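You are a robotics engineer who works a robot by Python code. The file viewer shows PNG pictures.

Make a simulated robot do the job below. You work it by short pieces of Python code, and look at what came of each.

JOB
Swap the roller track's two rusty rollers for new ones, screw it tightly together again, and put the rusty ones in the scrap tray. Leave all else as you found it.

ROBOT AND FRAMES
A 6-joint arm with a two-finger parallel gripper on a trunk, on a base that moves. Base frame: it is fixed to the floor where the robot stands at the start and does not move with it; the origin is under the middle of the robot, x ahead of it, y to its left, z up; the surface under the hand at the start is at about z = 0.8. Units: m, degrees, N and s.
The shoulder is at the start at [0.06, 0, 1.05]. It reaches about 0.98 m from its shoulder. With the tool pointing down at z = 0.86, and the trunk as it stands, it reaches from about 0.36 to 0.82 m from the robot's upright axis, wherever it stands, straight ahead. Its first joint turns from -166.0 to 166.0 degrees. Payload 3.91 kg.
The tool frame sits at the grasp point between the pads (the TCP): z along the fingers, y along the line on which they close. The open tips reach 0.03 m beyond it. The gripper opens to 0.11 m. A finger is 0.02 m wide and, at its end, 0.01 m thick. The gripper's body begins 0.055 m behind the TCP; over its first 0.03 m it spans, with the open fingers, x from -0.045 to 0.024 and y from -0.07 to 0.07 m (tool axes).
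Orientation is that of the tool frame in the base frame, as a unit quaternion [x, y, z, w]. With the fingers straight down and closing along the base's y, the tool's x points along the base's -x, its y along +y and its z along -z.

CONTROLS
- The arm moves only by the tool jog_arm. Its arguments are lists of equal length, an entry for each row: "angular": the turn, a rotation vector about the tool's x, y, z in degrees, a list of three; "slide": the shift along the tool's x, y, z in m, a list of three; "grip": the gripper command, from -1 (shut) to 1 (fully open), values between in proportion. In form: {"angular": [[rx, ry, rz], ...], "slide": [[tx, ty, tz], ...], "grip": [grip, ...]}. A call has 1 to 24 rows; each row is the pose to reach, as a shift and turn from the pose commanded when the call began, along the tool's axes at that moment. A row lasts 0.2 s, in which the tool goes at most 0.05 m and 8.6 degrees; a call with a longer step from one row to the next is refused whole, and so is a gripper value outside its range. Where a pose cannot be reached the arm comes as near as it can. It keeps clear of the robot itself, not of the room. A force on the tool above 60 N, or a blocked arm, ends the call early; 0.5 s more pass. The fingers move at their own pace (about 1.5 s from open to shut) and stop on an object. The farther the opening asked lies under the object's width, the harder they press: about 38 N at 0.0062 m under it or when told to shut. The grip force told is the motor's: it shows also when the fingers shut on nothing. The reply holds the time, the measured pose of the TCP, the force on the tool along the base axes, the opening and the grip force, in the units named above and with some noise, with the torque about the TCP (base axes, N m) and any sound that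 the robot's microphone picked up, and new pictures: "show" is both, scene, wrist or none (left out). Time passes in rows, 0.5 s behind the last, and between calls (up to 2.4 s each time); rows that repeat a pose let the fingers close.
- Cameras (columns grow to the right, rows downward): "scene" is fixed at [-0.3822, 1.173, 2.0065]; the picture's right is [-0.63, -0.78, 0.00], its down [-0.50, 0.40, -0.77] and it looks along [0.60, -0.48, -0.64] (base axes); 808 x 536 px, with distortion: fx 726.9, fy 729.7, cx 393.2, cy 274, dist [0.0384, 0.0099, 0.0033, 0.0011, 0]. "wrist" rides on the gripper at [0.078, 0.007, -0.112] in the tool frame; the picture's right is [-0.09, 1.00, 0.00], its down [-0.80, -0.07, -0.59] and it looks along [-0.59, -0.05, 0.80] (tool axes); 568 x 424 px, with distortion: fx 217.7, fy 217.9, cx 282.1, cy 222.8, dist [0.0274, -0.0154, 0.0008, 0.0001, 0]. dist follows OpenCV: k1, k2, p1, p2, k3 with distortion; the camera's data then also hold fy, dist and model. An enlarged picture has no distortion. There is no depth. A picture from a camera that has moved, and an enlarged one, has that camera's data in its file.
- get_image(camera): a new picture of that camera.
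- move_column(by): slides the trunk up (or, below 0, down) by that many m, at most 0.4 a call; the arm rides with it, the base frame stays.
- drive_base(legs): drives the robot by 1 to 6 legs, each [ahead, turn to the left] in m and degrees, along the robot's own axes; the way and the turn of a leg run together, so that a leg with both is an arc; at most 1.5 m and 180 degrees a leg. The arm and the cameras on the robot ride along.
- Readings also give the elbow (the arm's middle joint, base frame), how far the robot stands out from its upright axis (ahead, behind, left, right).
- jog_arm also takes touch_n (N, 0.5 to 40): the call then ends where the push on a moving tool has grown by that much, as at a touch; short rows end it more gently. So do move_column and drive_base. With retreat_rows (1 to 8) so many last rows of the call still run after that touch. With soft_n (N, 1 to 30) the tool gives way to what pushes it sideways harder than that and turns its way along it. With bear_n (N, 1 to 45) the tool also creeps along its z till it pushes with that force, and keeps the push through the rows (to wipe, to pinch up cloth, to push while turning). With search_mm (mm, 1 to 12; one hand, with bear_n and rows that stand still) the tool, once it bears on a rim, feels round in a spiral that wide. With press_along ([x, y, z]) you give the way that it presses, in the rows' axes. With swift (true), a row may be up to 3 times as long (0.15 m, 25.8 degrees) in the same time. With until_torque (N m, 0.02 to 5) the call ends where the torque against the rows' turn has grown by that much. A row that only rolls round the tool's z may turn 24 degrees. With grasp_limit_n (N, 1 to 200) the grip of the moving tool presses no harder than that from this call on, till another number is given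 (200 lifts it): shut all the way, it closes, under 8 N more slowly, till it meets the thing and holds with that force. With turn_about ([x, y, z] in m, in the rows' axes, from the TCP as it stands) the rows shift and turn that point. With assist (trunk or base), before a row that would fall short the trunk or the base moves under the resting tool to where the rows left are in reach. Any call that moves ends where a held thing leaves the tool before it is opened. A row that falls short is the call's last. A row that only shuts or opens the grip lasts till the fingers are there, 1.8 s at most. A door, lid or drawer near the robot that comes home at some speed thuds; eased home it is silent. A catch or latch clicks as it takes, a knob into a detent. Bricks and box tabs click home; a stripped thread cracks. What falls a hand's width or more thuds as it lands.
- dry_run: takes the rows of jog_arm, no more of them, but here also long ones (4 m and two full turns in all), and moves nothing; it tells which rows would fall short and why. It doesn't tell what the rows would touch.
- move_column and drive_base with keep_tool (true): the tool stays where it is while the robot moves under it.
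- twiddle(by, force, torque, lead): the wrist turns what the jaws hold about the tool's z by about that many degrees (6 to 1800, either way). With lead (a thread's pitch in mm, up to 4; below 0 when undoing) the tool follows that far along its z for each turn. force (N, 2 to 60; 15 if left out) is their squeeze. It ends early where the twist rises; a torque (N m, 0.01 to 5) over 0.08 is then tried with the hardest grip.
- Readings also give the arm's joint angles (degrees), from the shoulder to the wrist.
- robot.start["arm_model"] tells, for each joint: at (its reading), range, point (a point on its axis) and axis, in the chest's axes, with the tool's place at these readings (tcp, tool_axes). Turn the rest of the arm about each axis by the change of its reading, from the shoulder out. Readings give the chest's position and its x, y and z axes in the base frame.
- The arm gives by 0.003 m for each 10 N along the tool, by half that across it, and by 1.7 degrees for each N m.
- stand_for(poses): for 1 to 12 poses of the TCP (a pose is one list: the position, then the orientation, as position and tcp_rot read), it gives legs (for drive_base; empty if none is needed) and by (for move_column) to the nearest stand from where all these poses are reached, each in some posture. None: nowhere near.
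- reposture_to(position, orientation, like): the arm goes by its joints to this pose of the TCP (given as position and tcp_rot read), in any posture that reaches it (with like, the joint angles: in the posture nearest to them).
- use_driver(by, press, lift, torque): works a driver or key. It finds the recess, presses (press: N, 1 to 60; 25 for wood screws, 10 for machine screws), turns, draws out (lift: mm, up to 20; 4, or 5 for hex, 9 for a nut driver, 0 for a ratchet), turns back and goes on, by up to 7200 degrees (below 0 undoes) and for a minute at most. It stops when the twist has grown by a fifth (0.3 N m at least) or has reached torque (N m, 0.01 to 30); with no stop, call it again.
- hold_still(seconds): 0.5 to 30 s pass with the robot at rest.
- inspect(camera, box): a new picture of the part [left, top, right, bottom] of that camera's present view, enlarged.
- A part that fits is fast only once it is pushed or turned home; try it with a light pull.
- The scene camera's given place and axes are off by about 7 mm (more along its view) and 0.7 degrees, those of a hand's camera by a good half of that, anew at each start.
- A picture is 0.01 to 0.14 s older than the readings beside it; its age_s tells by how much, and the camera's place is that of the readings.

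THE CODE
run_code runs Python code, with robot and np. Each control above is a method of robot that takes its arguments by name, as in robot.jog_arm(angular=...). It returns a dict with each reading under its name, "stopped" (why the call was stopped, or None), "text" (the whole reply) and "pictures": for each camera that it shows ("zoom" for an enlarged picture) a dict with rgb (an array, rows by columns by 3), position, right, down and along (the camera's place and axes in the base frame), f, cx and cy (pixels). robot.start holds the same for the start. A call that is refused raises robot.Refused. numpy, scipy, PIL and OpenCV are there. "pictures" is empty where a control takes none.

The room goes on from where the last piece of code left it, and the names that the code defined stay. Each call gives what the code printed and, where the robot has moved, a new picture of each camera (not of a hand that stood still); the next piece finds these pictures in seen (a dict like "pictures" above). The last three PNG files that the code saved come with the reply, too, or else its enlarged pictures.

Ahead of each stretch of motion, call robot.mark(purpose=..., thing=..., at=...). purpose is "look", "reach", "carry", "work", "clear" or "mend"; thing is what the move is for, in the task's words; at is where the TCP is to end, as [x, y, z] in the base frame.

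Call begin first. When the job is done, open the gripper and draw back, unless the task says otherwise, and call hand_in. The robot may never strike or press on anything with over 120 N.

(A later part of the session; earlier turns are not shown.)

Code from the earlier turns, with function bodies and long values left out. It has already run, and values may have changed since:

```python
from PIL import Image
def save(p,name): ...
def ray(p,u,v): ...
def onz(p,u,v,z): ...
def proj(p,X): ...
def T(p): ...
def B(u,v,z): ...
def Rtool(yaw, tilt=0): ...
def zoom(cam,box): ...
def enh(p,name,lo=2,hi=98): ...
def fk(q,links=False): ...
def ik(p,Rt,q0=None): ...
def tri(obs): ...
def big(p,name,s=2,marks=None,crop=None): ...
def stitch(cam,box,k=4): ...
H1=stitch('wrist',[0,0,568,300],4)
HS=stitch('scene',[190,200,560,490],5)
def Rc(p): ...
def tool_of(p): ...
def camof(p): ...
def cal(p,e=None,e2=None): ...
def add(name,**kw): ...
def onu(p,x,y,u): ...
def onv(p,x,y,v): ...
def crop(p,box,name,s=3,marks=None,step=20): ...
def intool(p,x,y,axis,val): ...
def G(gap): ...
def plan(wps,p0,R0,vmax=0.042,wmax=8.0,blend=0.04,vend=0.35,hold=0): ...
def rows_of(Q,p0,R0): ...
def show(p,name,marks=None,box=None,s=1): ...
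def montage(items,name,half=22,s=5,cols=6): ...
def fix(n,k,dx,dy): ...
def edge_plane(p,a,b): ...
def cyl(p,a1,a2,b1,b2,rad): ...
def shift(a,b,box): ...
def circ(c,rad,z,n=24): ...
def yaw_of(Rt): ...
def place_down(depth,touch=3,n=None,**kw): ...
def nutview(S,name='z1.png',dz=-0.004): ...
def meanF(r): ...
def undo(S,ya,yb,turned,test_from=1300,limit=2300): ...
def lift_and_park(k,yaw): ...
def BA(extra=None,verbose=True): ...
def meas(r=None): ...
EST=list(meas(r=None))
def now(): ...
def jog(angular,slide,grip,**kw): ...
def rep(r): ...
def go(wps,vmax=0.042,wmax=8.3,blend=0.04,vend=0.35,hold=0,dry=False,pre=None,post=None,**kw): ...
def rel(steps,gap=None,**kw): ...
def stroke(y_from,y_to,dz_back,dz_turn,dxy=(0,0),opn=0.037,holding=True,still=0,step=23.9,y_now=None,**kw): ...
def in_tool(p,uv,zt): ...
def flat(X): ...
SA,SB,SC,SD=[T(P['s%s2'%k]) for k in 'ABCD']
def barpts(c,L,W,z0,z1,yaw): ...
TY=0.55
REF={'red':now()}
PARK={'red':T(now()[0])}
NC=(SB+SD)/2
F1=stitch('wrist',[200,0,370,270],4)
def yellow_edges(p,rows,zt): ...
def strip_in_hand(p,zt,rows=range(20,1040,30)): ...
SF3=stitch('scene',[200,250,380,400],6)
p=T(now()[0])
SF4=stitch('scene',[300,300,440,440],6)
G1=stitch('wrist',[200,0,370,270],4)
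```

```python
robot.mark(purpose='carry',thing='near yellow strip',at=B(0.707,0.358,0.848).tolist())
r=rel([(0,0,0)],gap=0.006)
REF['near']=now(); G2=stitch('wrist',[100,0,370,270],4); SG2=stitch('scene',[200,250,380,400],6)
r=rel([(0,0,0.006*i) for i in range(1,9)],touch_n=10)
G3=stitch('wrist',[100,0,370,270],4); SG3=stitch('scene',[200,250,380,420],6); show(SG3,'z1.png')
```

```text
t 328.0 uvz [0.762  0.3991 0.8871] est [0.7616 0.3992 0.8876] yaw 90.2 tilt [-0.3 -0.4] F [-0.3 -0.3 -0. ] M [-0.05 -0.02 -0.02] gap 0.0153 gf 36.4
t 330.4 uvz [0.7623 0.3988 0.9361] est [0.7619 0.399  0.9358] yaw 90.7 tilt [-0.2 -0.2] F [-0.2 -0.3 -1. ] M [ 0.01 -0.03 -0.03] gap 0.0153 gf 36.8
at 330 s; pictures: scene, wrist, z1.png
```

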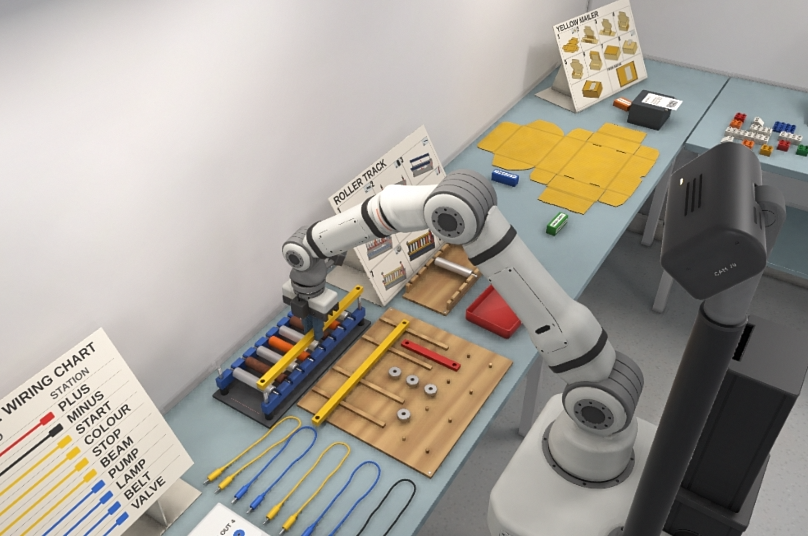

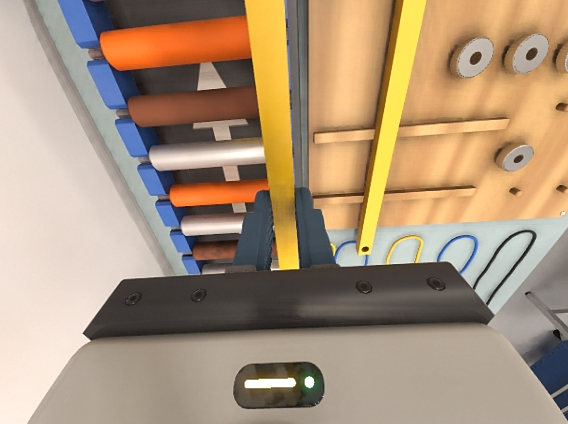

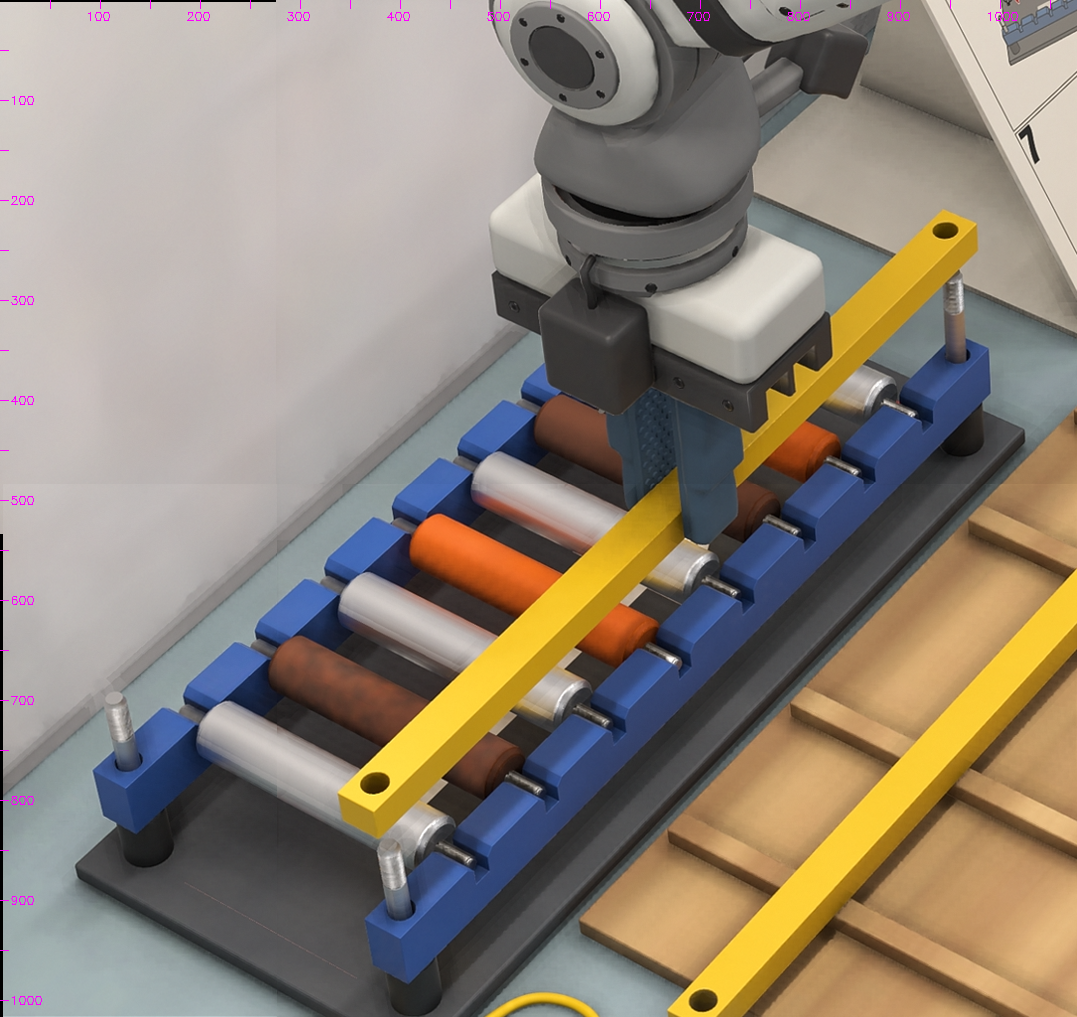

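```python
p=T(now()[0])
r=go([(p[0]-0.006,p[1],0.948,90+TY,0.006),(0.707,0.36,0.945,90.4,0.006),(0.707,0.36,0.853,90.4,0.006)],blend=[0.012,0.03],vmax=0.03)
r=place_down(0.010); PARK['near']=T(now()[0])
G4=stitch('wrist',[0,0,370,330],4); SG4=stitch('scene',[200,250,440,440],5); show(SG4,'z1.png')
```

```text
t 332.2 uvz [0.7072 0.3601 0.8558] est [0.7071 0.3601 0.8544] yaw 90.6 tilt [-0.2 -0. ] F [ 0.2  0.5 -1. ] M [-0.   -0.01  0.05] gap 0.0153 gf 36.7
t 333.7 uvz [0.7062 0.3606 0.8484] est [0.7062 0.3606 0.8484] yaw 90.6 tilt [-0.2 -0. ] F [ 0.9  0.1 -0.5] M [-0.01 -0.02  0.04] gap 0.0153 gf 36.7 STOP stopped in row 5: the force on the tool changed by as much as was aske
at 334 s; pictures: scene, wrist, z1.png
```

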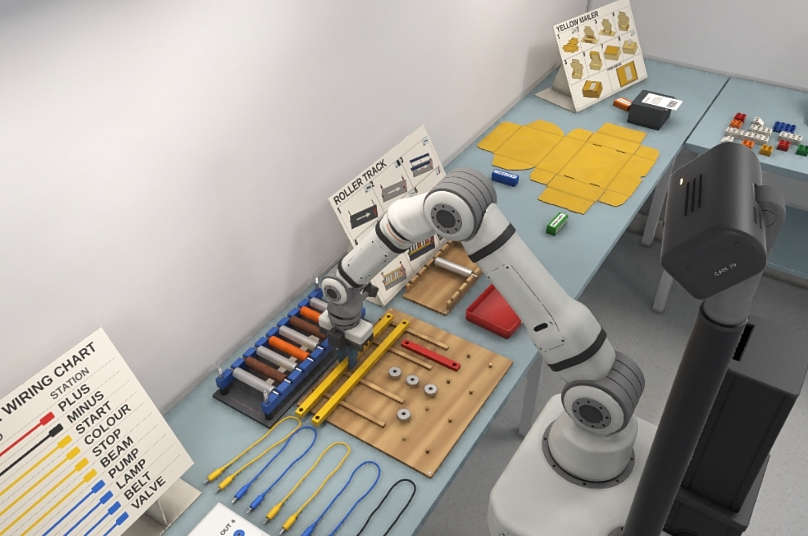

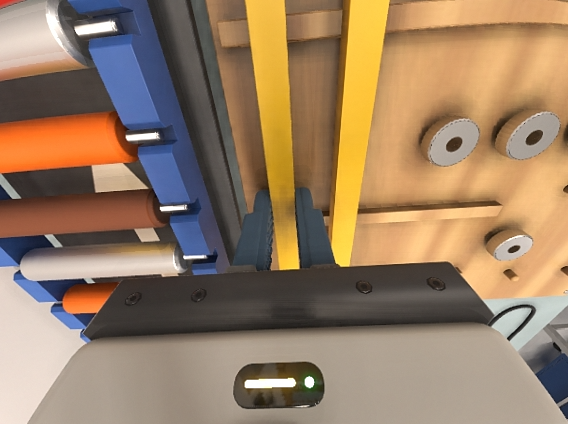

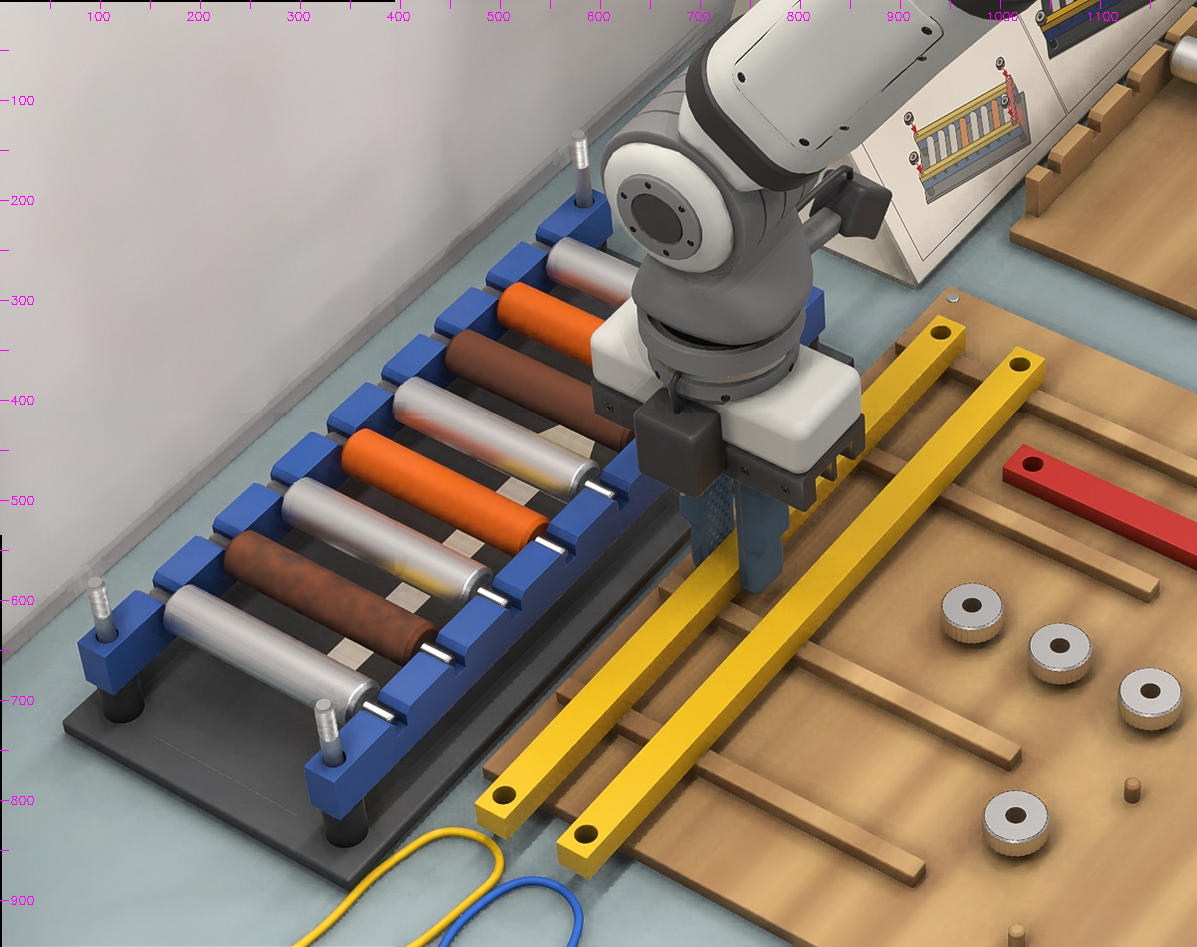

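```python
c1=cal(H1); cS=cal(HS)
for uv in [(243,755),(205,757),(183,775),(167,843),(133,853),(110,920),(65,1058)]:
    pt,Rt=tool_of(F1); o,d=ray(cal(F1),*uv); o=Rt.T@(o-pt); d=Rt.T@d; print('finger',(o+d*(0.0094-o[0])/d[0])*1e3)
# tray rim
for a,b in [((1378,556),(655,560)),((1590,657),(480,65)),((1575,357),(112,580))]:
    X,e=tri([(cS,a),(c1,b)]); print('tray',T(X),e)
for uv in [(1376,553),(1591,660),(1780,437),(1575,351)]: print('rim',T(onz(cS,*uv,0.832)))
print('floor',T(onz(cS,1570,400,0.805)),T(onz(c1,180,555,0.805)))
# new rollers
for a,b in [((1429,381),(375,714)),((1531,265),(88,740))]:
    X,e=tri([(cS,a),(c1,b)]); print('axle end',T(X),e)
crop(c1,[60,680,620,1040],'z1.png',2.5); crop(cS,[1200,130,1600,430],'z2.png',3); show(cal(G3),'z3.png')
```

```text
finger [  9.4    -15.1333  25.3712]
finger [  9.4    -21.7476  25.6656]
finger [  9.4    -24.7665  19.7536]
finger [  9.4    -24.3262  -0.8998]
finger [  9.4    -29.0311  -2.9673]
finger [  9.4    -29.1991 -18.661 ]
finger [  9.4    -29.1895 -42.8085]
tray [0.5661 0.0743 0.826 ] [0.0013612682367579241, 0.001361268236757815]
tray [0.4506 0.0838 0.8282] [0.0006268808750211822, 0.0006268808750212622]
tray [ 0.5565 -0.1122  0.824 ] [0.0005309103136705735, 0.0005309103136706101]
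rim [0.5658 0.0801 0.832 ]
rim [0.4481 0.0898 0.832 ]
rim [ 0.4404 -0.1016  0.832 ]
rim [ 0.5547 -0.1066  0.832 ]
floor [ 0.5518 -0.1008  0.805 ] [ 0.5531 -0.1052  0.805 ]
axle end [ 0.6056 -0.0467  0.8314] [0.000277730385698605, 0.000277730385698468]
axle end [ 0.6068 -0.1603  0.8295] [3.076182043672516e-05, 3.076182043653879e-05]
at 334 s; pictures: z1.png, z2.png, z3.png
```

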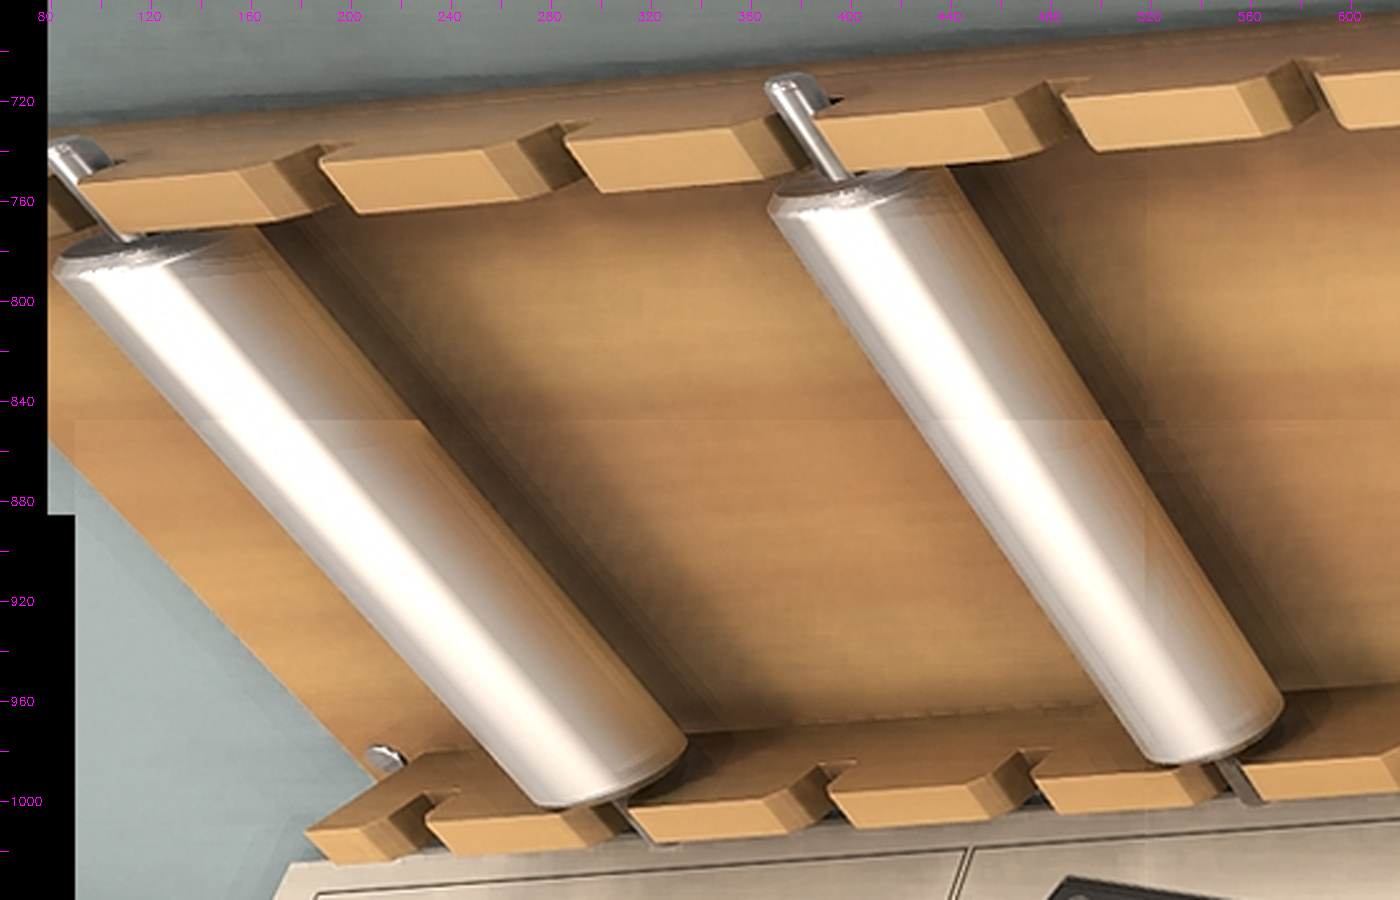

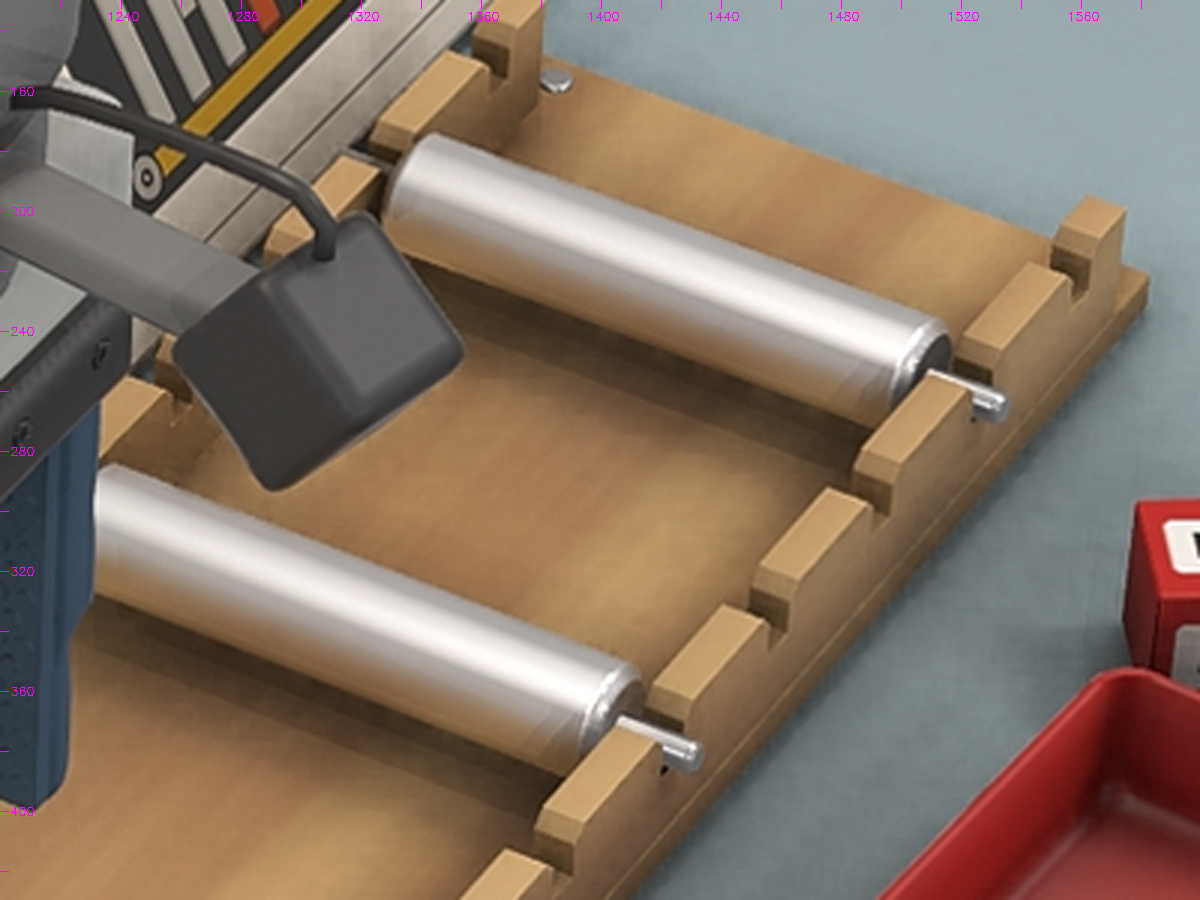

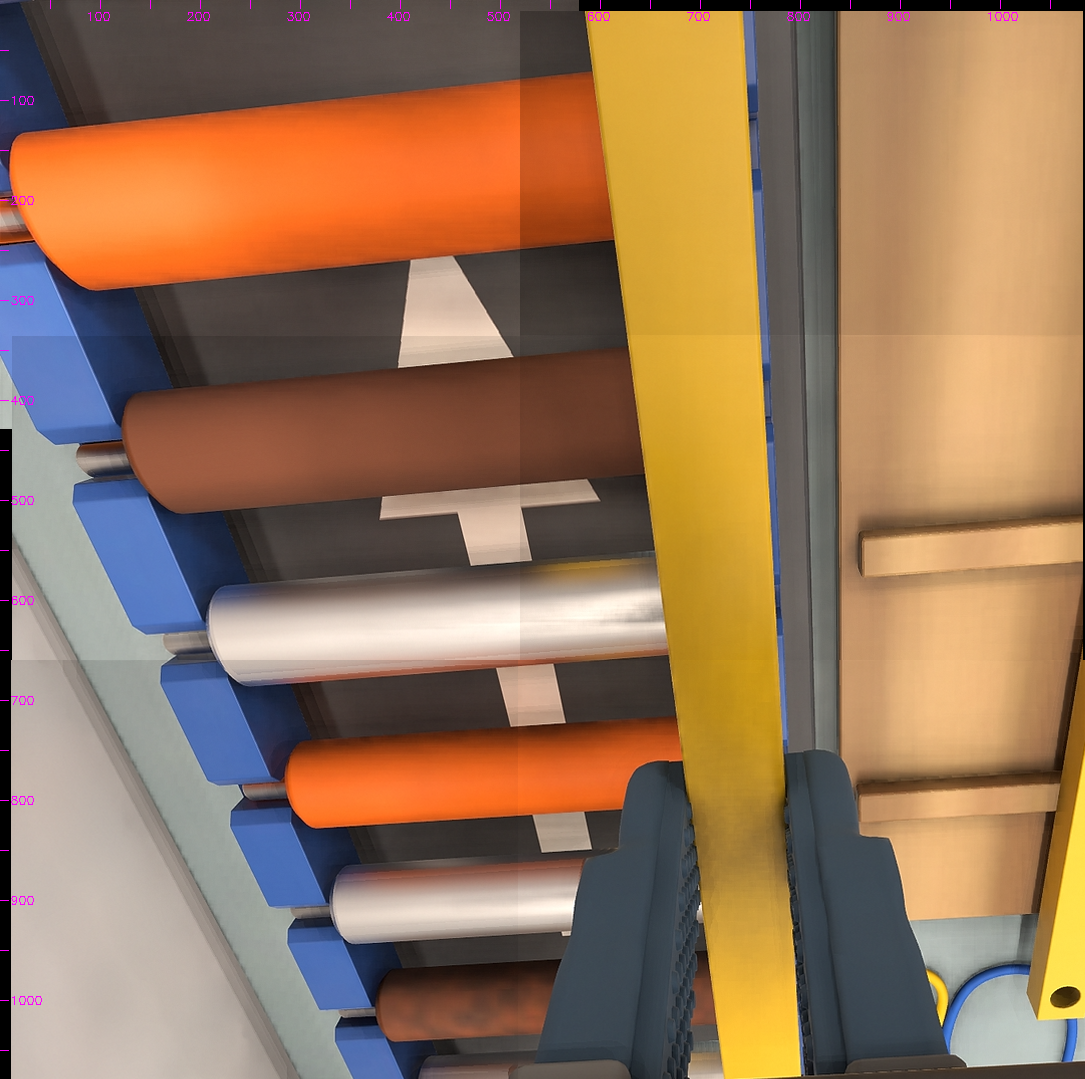

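```python
TC=(SA+SB+SC+SD)/4
def slot(i):
    s=(4.5-i)*0.038; a=np.radians(TY); return np.array([TC[0]-s*np.sin(a),TC[1]+s*np.cos(a)])
cg3=cal(G3)
for rad in (0.011,): print(cyl(cg3,(150,393),(620,349),(190,513),(640,474),rad),cyl(cg3,(40,131),(580,72),(100,290),(600,241),rad),cyl(cg3,(310,740),(670,718),(320,828),(610,810),rad))
print(slot(6),slot(7),slot(4),slot(2))
EST[0][2]+=0.0003
robot.mark(purpose='reach',thing='rusty roller',at=B(*slot(6),0.872).tolist())
r=go([(*PARK['near'][:2],0.925,88,0.028),(*slot(6),0.93,TY,0.028),(*slot(6),0.896,TY,0.028)],pre=0.028,blend=[0.035,0.02],vend=0.25,hold=1)
K1=stitch('wrist',[190,30,380,275],4); show(cal(K1),'z1.png')
```

```text
(array([0.7579, 0.3438, 0.8478]), array([0.9999, 0.0099, 0.0013])) (array([0.7558, 0.3051, 0.852 ]), array([ 0.9999,  0.0083, -0.0113])) (array([0.7696, 0.4225, 0.8467]), array([ 0.9986, -0.0235,  0.0472]))
[0.8233 0.3431] [0.8236 0.3051] [0.8226 0.4191] [0.8218 0.4951]
t 337.7 uvz [0.8228 0.3434 0.8962] est [0.823  0.3433 0.8961] yaw 0.8 tilt [0.2 0.4] F [ 0.5 -0.1  0. ] M [ 0.01 -0.03  0.  ] gap 0.028 gf 0.2
at 338 s; pictures: scene, wrist, z1.png
```

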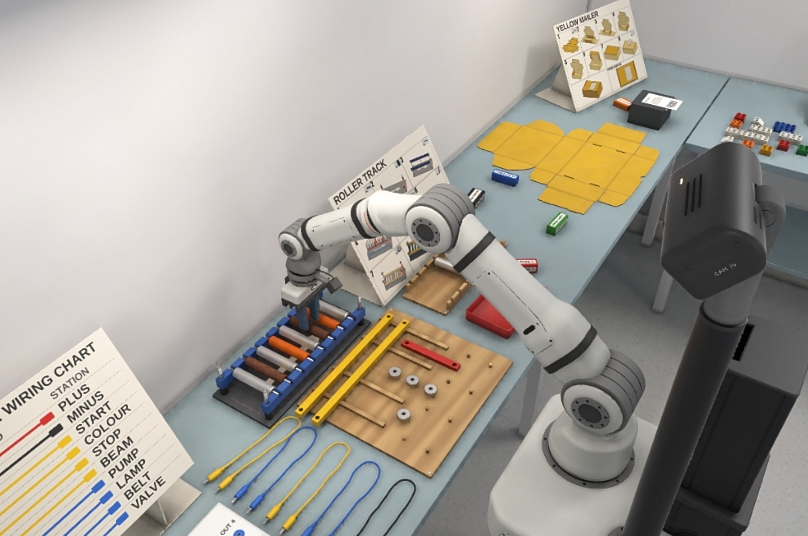

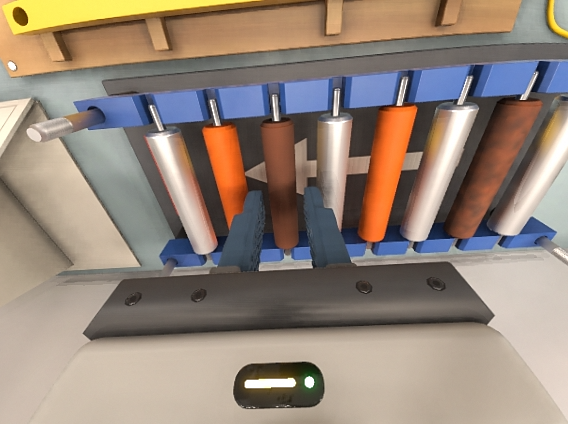

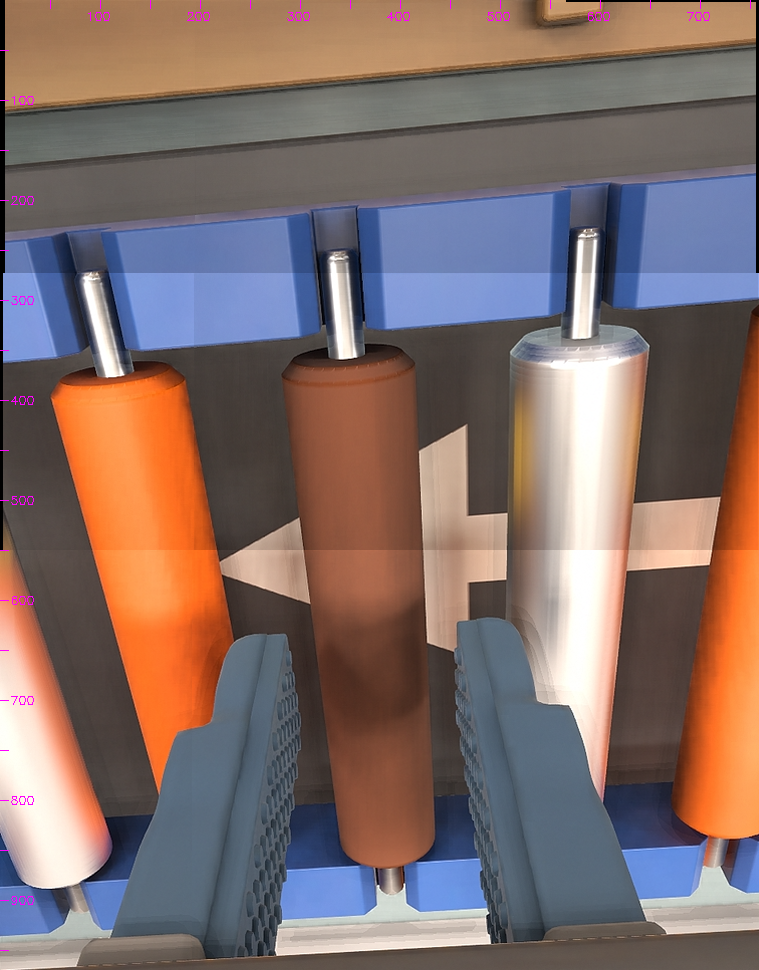

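```python
def cyl_tool(p,a1,a2,b1,b2,rad=0.011):
    pt,Rt=tool_of(p); c,ax=cyl(cal(p),a1,a2,b1,b2,rad); c=Rt.T@(B(*c)-pt); ax=Rt.T@B(*ax); ax*=np.sign(ax[0])
    c=c-ax*c[0]/ax[0]; return c,np.degrees(ax[1]),np.degrees(ax[2])
c,a,b=cyl_tool(K1,(284,385),(341,840),(414.5,375),(435,835)); print(c,a,b)
zt=T(now()[0])[2]-0.8525
print(cyl_tool(K1,(511,360),(508,600),(648,350),(605,790)),cyl_tool(K1,(52,400),(158,790),(186,385),(230,625)))
print('axle ends',in_tool(K1,(339,254),zt-0.002),in_tool(K1,(391,890),zt-0.002),'body',in_tool(K1,(348,383),zt-0.011),in_tool(K1,(388,867),zt-0.0095),in_tool(K1,(347,358),zt-0.0025))
zr=T(now()[0])[2]-0.859
print('rail inner edges',in_tool(K1,(310,335),zr),in_tool(K1,(385,329),zr),in_tool(K1,(360,866),zr),in_tool(K1,(425,862),zr),'slot',in_tool(K1,(312,211),zr+0.004),in_tool(K1,(358,207),zr+0.004))
```

```text
[ 0.     -0.0009  0.0476] 0.19597633931554537 0.9891182253863329
(array([0.    , 0.0375, 0.0482]), np.float64(-0.07615010155767989), np.float64(-0.15127891915357372)) (array([ 0.    , -0.0396,  0.0464]), np.float64(0.6300531787588093), np.float64(-0.3842664154287307))
axle ends [ 0.0635 -0.0004  0.0416] [-0.0681 -0.0013  0.0416] body [ 0.0473 -0.0004  0.0326] [-0.0538 -0.0012  0.0341] [ 0.0492 -0.0005  0.0411]
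rail inner edges [ 0.0536 -0.0057  0.0371] [0.0535 0.0057 0.0371] [-0.0557 -0.0076  0.0371] [-0.0557  0.0071  0.0371] slot [ 0.0692 -0.0037  0.0411] [0.0692 0.003  0.0411]
at 338 s; pictures: none, as the robot has not moved
```

```python
p=T(now()[0])
robot.mark(purpose='reach',thing='rusty roller',at=B(p[0]+0.001,p[1]-0.0008,0.871).tolist())
r=go([(p[0]+0.001,p[1]-0.0008,0.889,TY,0.028),(p[0]+0.001,p[1]-0.0008,0.871,TY,0.028)],vmax=0.006,blend=0.003,touch_n=5,vend=0.5)
if not r['stopped']:
    robot.mark(purpose='carry',thing='rusty roller',at=B(0.525,-0.015,0.84).tolist())
    r=rel([(0,0,0)],gap=0.012); REF['r6']=now(); K2=stitch('wrist',[190,30,380,275],4)
    r=rel([(0,0,0.005*i) for i in range(1,6)],touch_n=8); K3=stitch('wrist',[190,30,380,275],4)
    Image.fromarray(np.hstack([crop(K2,[0,0,750,960],None,1,step=50),crop(K3,[0,0,750,960],None,1,step=50)])).save('z1.png')
```

```text
t 339.3 uvz [0.8251 0.3423 0.8685] est [0.8244 0.3424 0.8701] yaw 0.4 tilt [-0.2  0.2] F [ 0.3 -0.2  0.4] M [ 0.01 -0.    0.04] gap 0.028 gf 0.0
t 340.0 uvz [0.8241 0.3428 0.8705] est [0.8243 0.3425 0.8702] yaw 0.4 tilt [ 0.  -0.2] F [-0.3 -0.   0.1] M [-0.    0.02  0.  ] gap 0.0202 gf 32.7
t 341.5 uvz [0.8235 0.3419 0.8947] est [0.824  0.3423 0.8951] yaw 0.3 tilt [ 0.1 -0.2] F [-0.5  0.4 -0.4] M [ 0.02  0.03 -0.01] gap 0.0202 gf 32.0
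at 342 s; pictures: scene, wrist, z1.png
```

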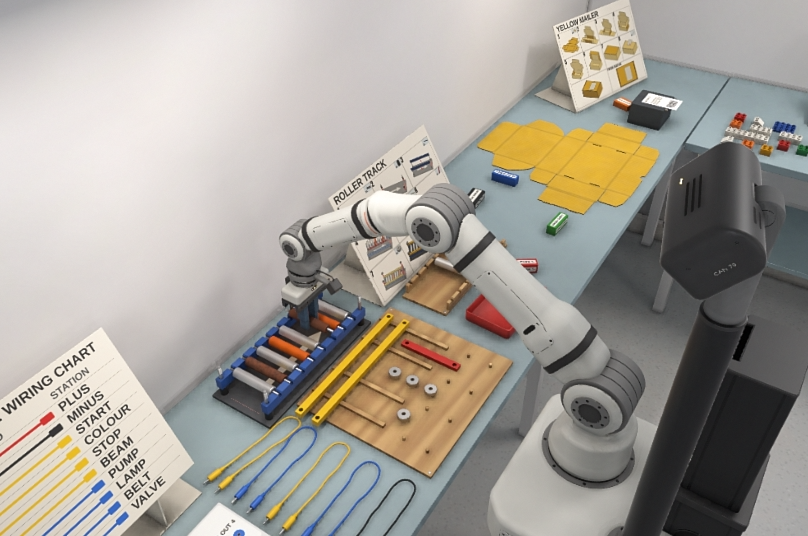

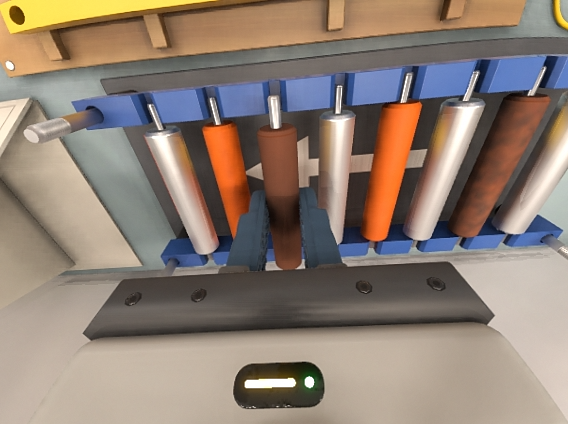

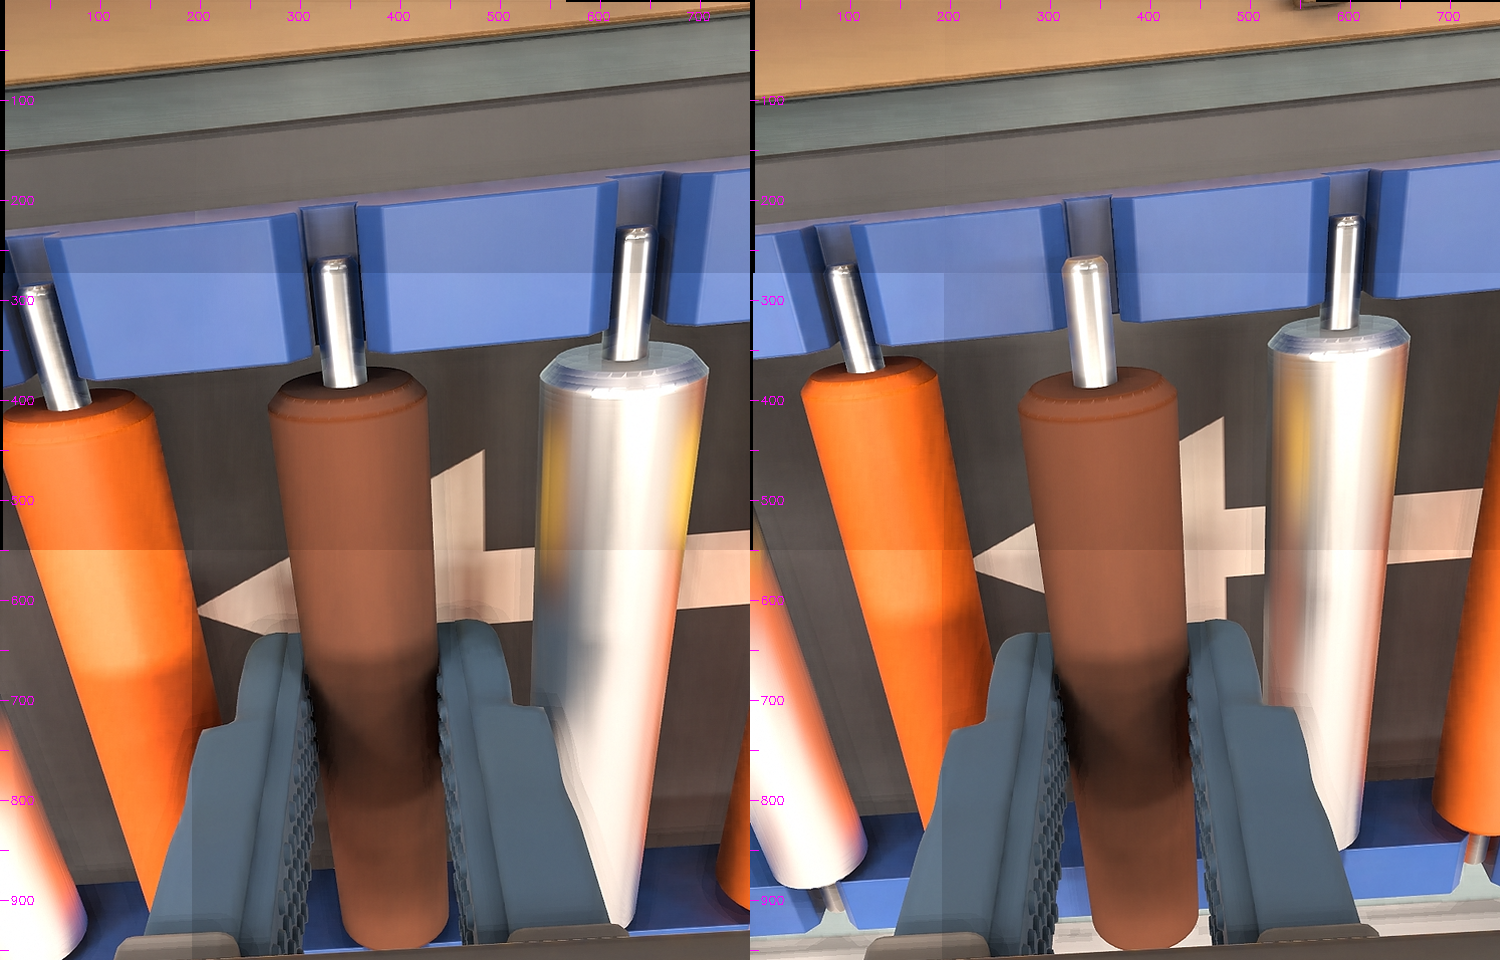

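```python
p=T(now()[0])
robot.mark(purpose='carry',thing='rusty roller',at=B(0.527,-0.014,0.834).tolist())
r=go([(p[0]-0.004,p[1],0.965,0,0.012),(0.527,-0.014,0.93,-92.8,0.012),(0.527,-0.014,0.842,-92.8,0.012)],blend=[0.04,0.05])
r=place_down(0.012)
Q1=stitch('wrist',[100,0,568,280],3); show(cal(Q1),'z1.png')
```

```text
t 345.1 uvz [ 0.5276 -0.0166  0.8421] est [ 0.5274 -0.0157  0.8421] yaw -92.8 tilt [-0.  -0.2] F [-0.6  0.6 -0.7] M [-0.   -0.04  0.02] gap 0.0202 gf 32.2
t 346.5 uvz [ 0.5265 -0.0154  0.8358] est [ 0.5265 -0.0154  0.8358] yaw -92.8 tilt [-0.  -0.1] F [ 0.3  0.2 -0.4] M [-0.01  0.03 -0.02] gap 0.0202 gf 33.1 STOP stopped in row 5: the force on the tool changed by as much as was aske
at 347 s; pictures: scene, wrist, z1.png
```

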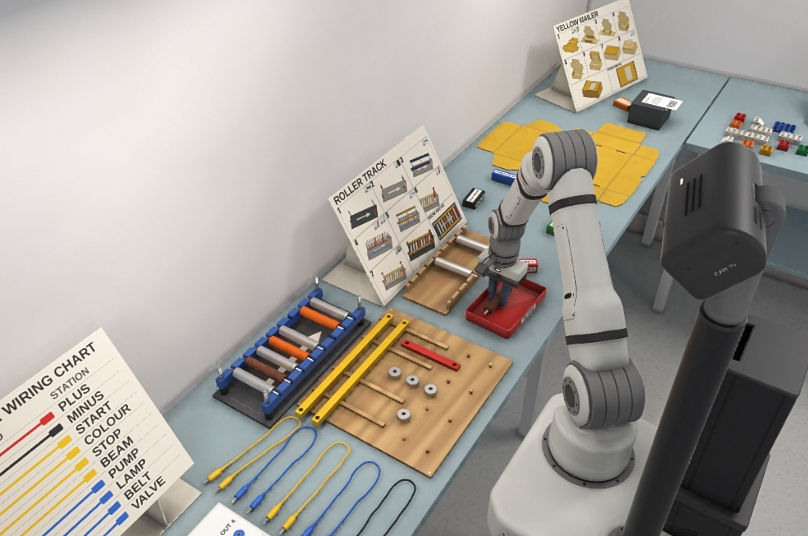

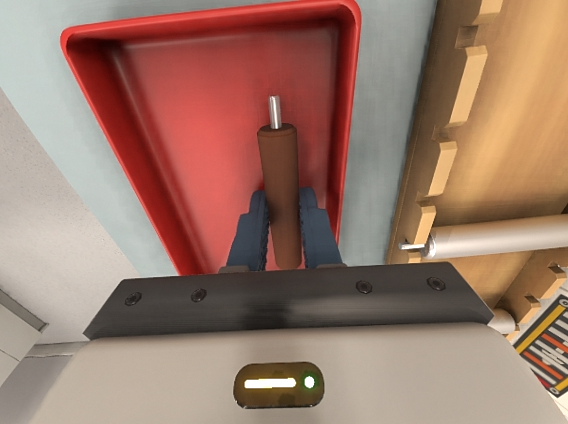

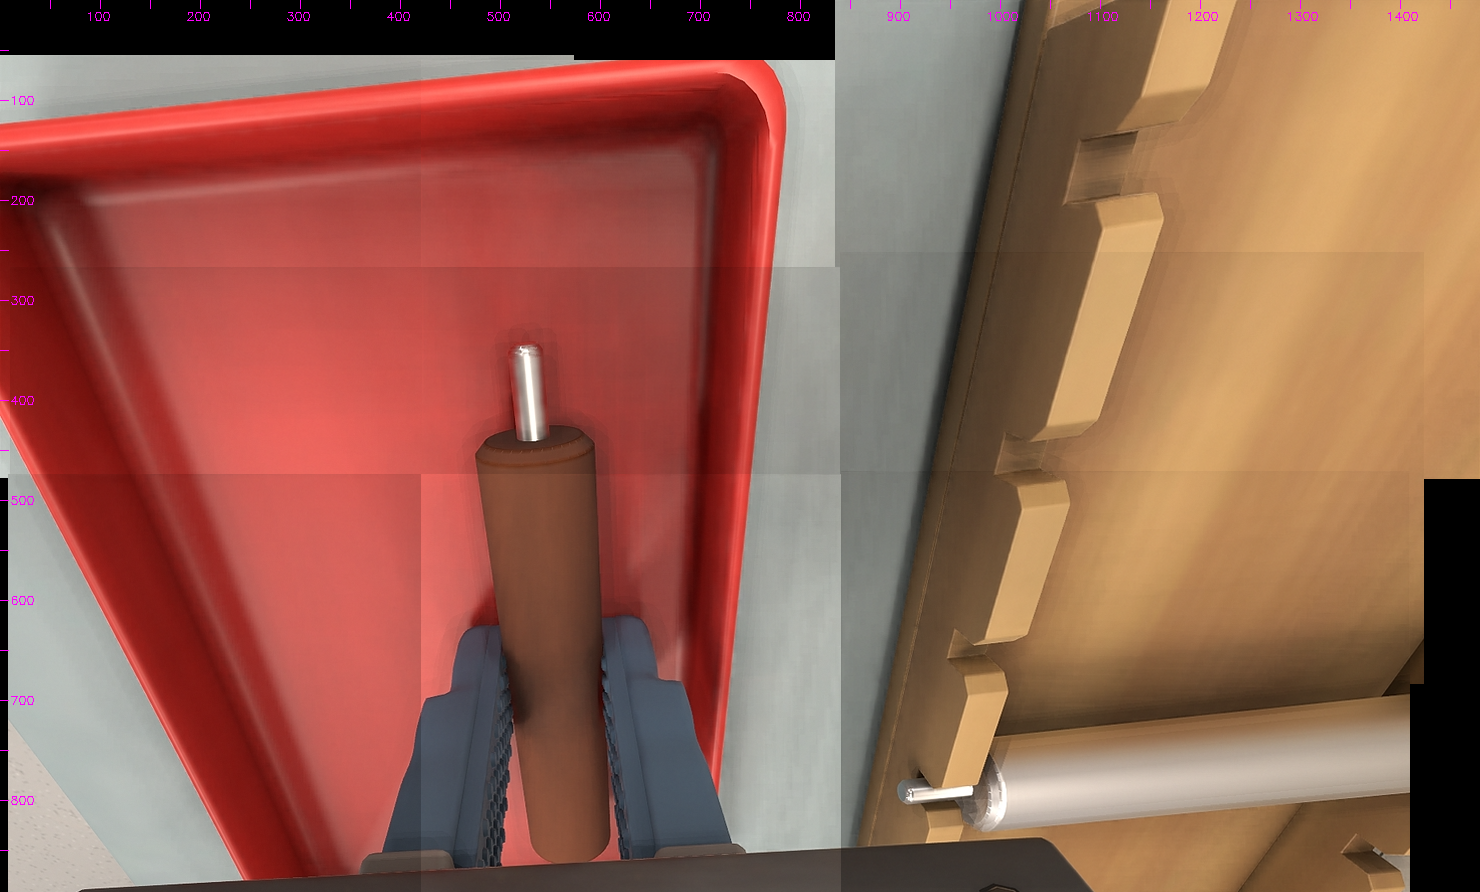

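```python
X,e=tri([(cal(HS),(1431,381)),(cal(H1),(378,714)),(cal(Q1),(903,792))]); NA=T(X); print(NA,e)
print(cyl(cal(H1),(368,764),(519,978),(438,746),(573,960),0.011),cyl(cal(H1),(82,790),(272,1000),(163,770),(334,975),0.011))
NR1=np.array([NA[0]+0.066,NA[1]+0.0004,0.831])
p=T(now()[0])
robot.mark(purpose='reach',thing='new roller',at=B(NR1[0],NR1[1],NR1[2]+0.0195).tolist())
r=go([(p[0],p[1],0.90,-88,0.03),(NR1[0],NR1[1],0.91,0.3,0.036),(NR1[0],NR1[1],NR1[2]+0.0195,0.3,0.036)],pre=0.030,blend=[0.025,0.025],vend=0.25,hold=1)
L1=stitch('wrist',[190,30,380,275],4); show(cal(L1),'z1.png')
```

```text
[ 0.6082 -0.0551  0.8239] [0.00040111051848582165, 0.0011658689034726505, 0.0012795869662606699]
(array([ 0.4327, -0.03  ,  0.8491]), array([ 0.978 , -0.1444, -0.1505])) (array([ 0.5193, -0.1632,  0.827 ]), array([ 1.    , -0.0028,  0.0003]))
t 350.5 uvz [ 0.6758 -0.0558  0.8497] est [ 0.6752 -0.0553  0.85  ] yaw 0.3 tilt [-0.   0.3] F [-0.   0.3  0.1] M [-0.    0.03 -0.02] gap 0.0355 gf 0.0
at 351 s; pictures: scene, wrist, z1.png
```

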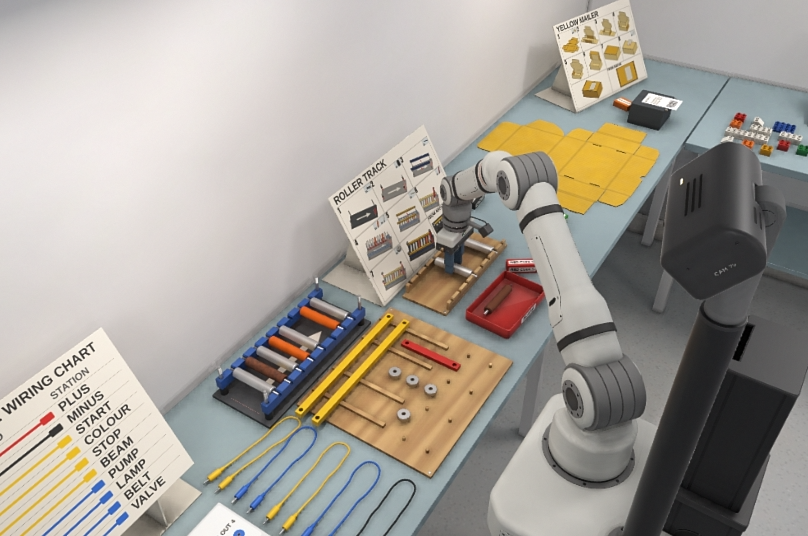

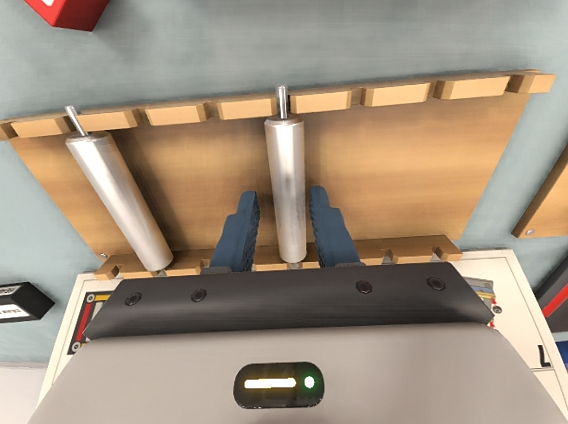

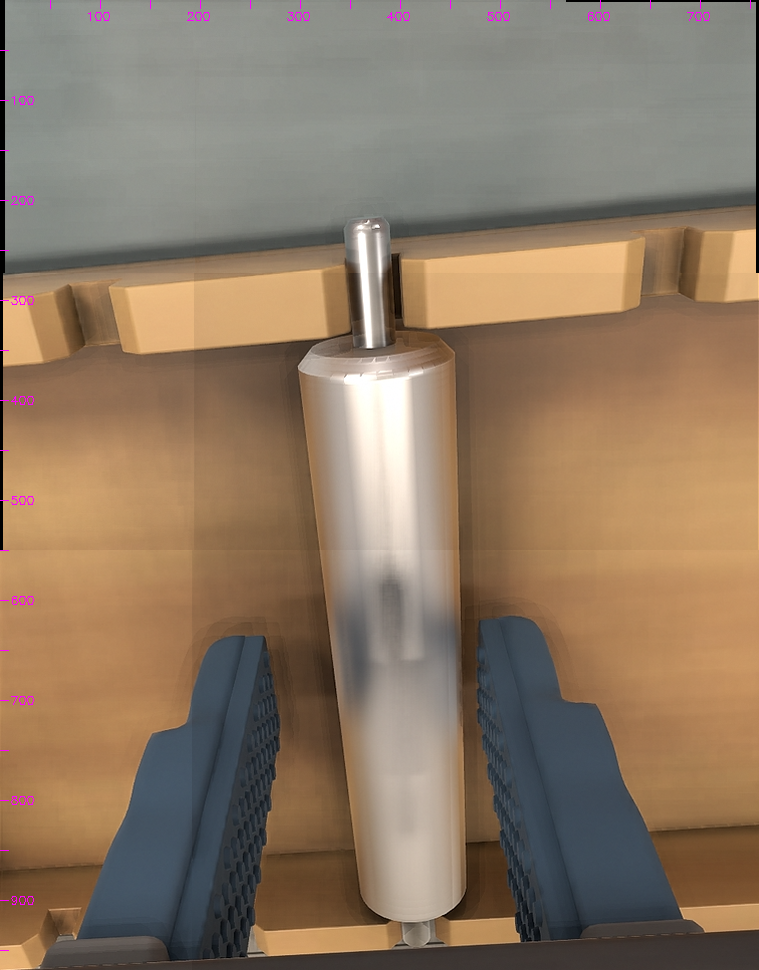

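```python
def roller_in_hand(p,l1,l2,r1,r2,end):
    c,a,b=cyl_tool(p,l1,l2,r1,r2); e=in_tool(p,end,c[2]-0.0025); return c,a,b,e
print('ref rusty',roller_in_hand(K2,(268,410),(342,915),(427,395),(448,905),(344,388)))
print('new',roller_in_hand(L1,(299,368),(360,895),(455,355),(466,885),(374,349)))
L1b=stitch('wrist',[50,90,190,280],4); show(cal(L1b),'z1.png')
```

```text
ref rusty (array([ 0.    , -0.0001,  0.0192]), np.float64(-0.11670246867113343), np.float64(-0.8700090264312679), array([ 0.0502, -0.0004,  0.0167]))
new (array([0.    , 0.0041, 0.0235]), np.float64(0.1284134018376271), np.float64(1.1095183111967442), array([0.0539, 0.004 , 0.021 ]))
at 351 s; pictures: z1.png
```

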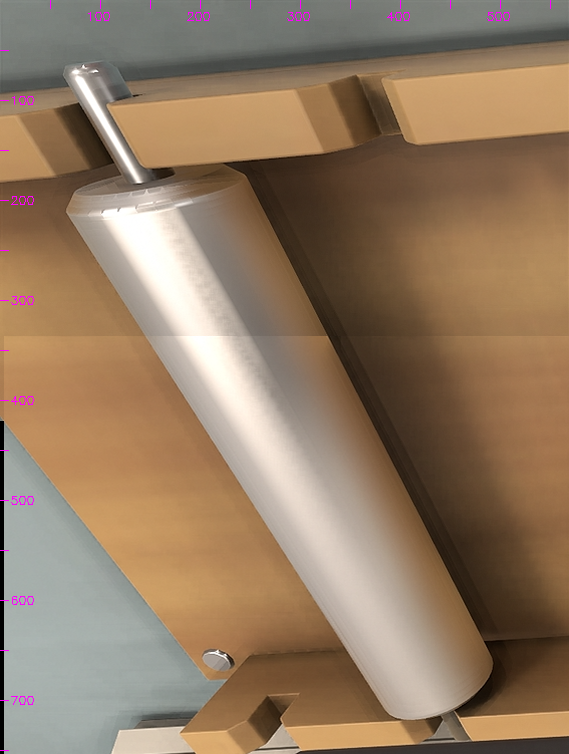

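```python
c,a,b,e=roller_in_hand(L1b,(67,212),(388,712),(246,175),(491,655),(143,183)); print('second',c,a,b,e)
p0,R0=now(); NR2=T(p0+R0@np.array([e[0]-0.0518,c[1],0.0235])); print(NR2)
robot.mark(purpose='carry',thing='new roller',at=B(*slot(6),0.871).tolist())
r=rel([(-0.001,0.002,-0.002),(-0.002,0.004,-0.004),(-0.002,0.004,-0.004),(-0.002,0.004,-0.004,0,0.012)])
NR1g=T(now()[0])
r=rel([(0,0,0.005*i) for i in range(1,5)],touch_n=8)
L2=stitch('wrist',[190,30,380,275],4); show(cal(L2),'z1.png')
```

```text
second [ 0.     -0.1096  0.024 ] 0.48145483796662797 -0.286260600496523 [ 0.054  -0.1089  0.0215]
[ 0.6735 -0.1649  0.8265]
t 352.0 uvz [ 0.6751 -0.0498  0.8456] est [ 0.6738 -0.0509  0.8459] yaw 0.2 tilt [-0.   0.4] F [ 0.  -0.7  0. ] M [-0.04  0.03  0.  ] gap 0.0206 gf 34.2
t 353.2 uvz [ 0.6744 -0.0505  0.8658] est [ 0.674  -0.0507  0.8659] yaw 0.2 tilt [0.1 0.3] F [ 0.6  0.1 -0.2] M [-0.    0.02 -0.01] gap 0.0206 gf 34.3
at 353 s; pictures: scene, wrist, z1.png
```

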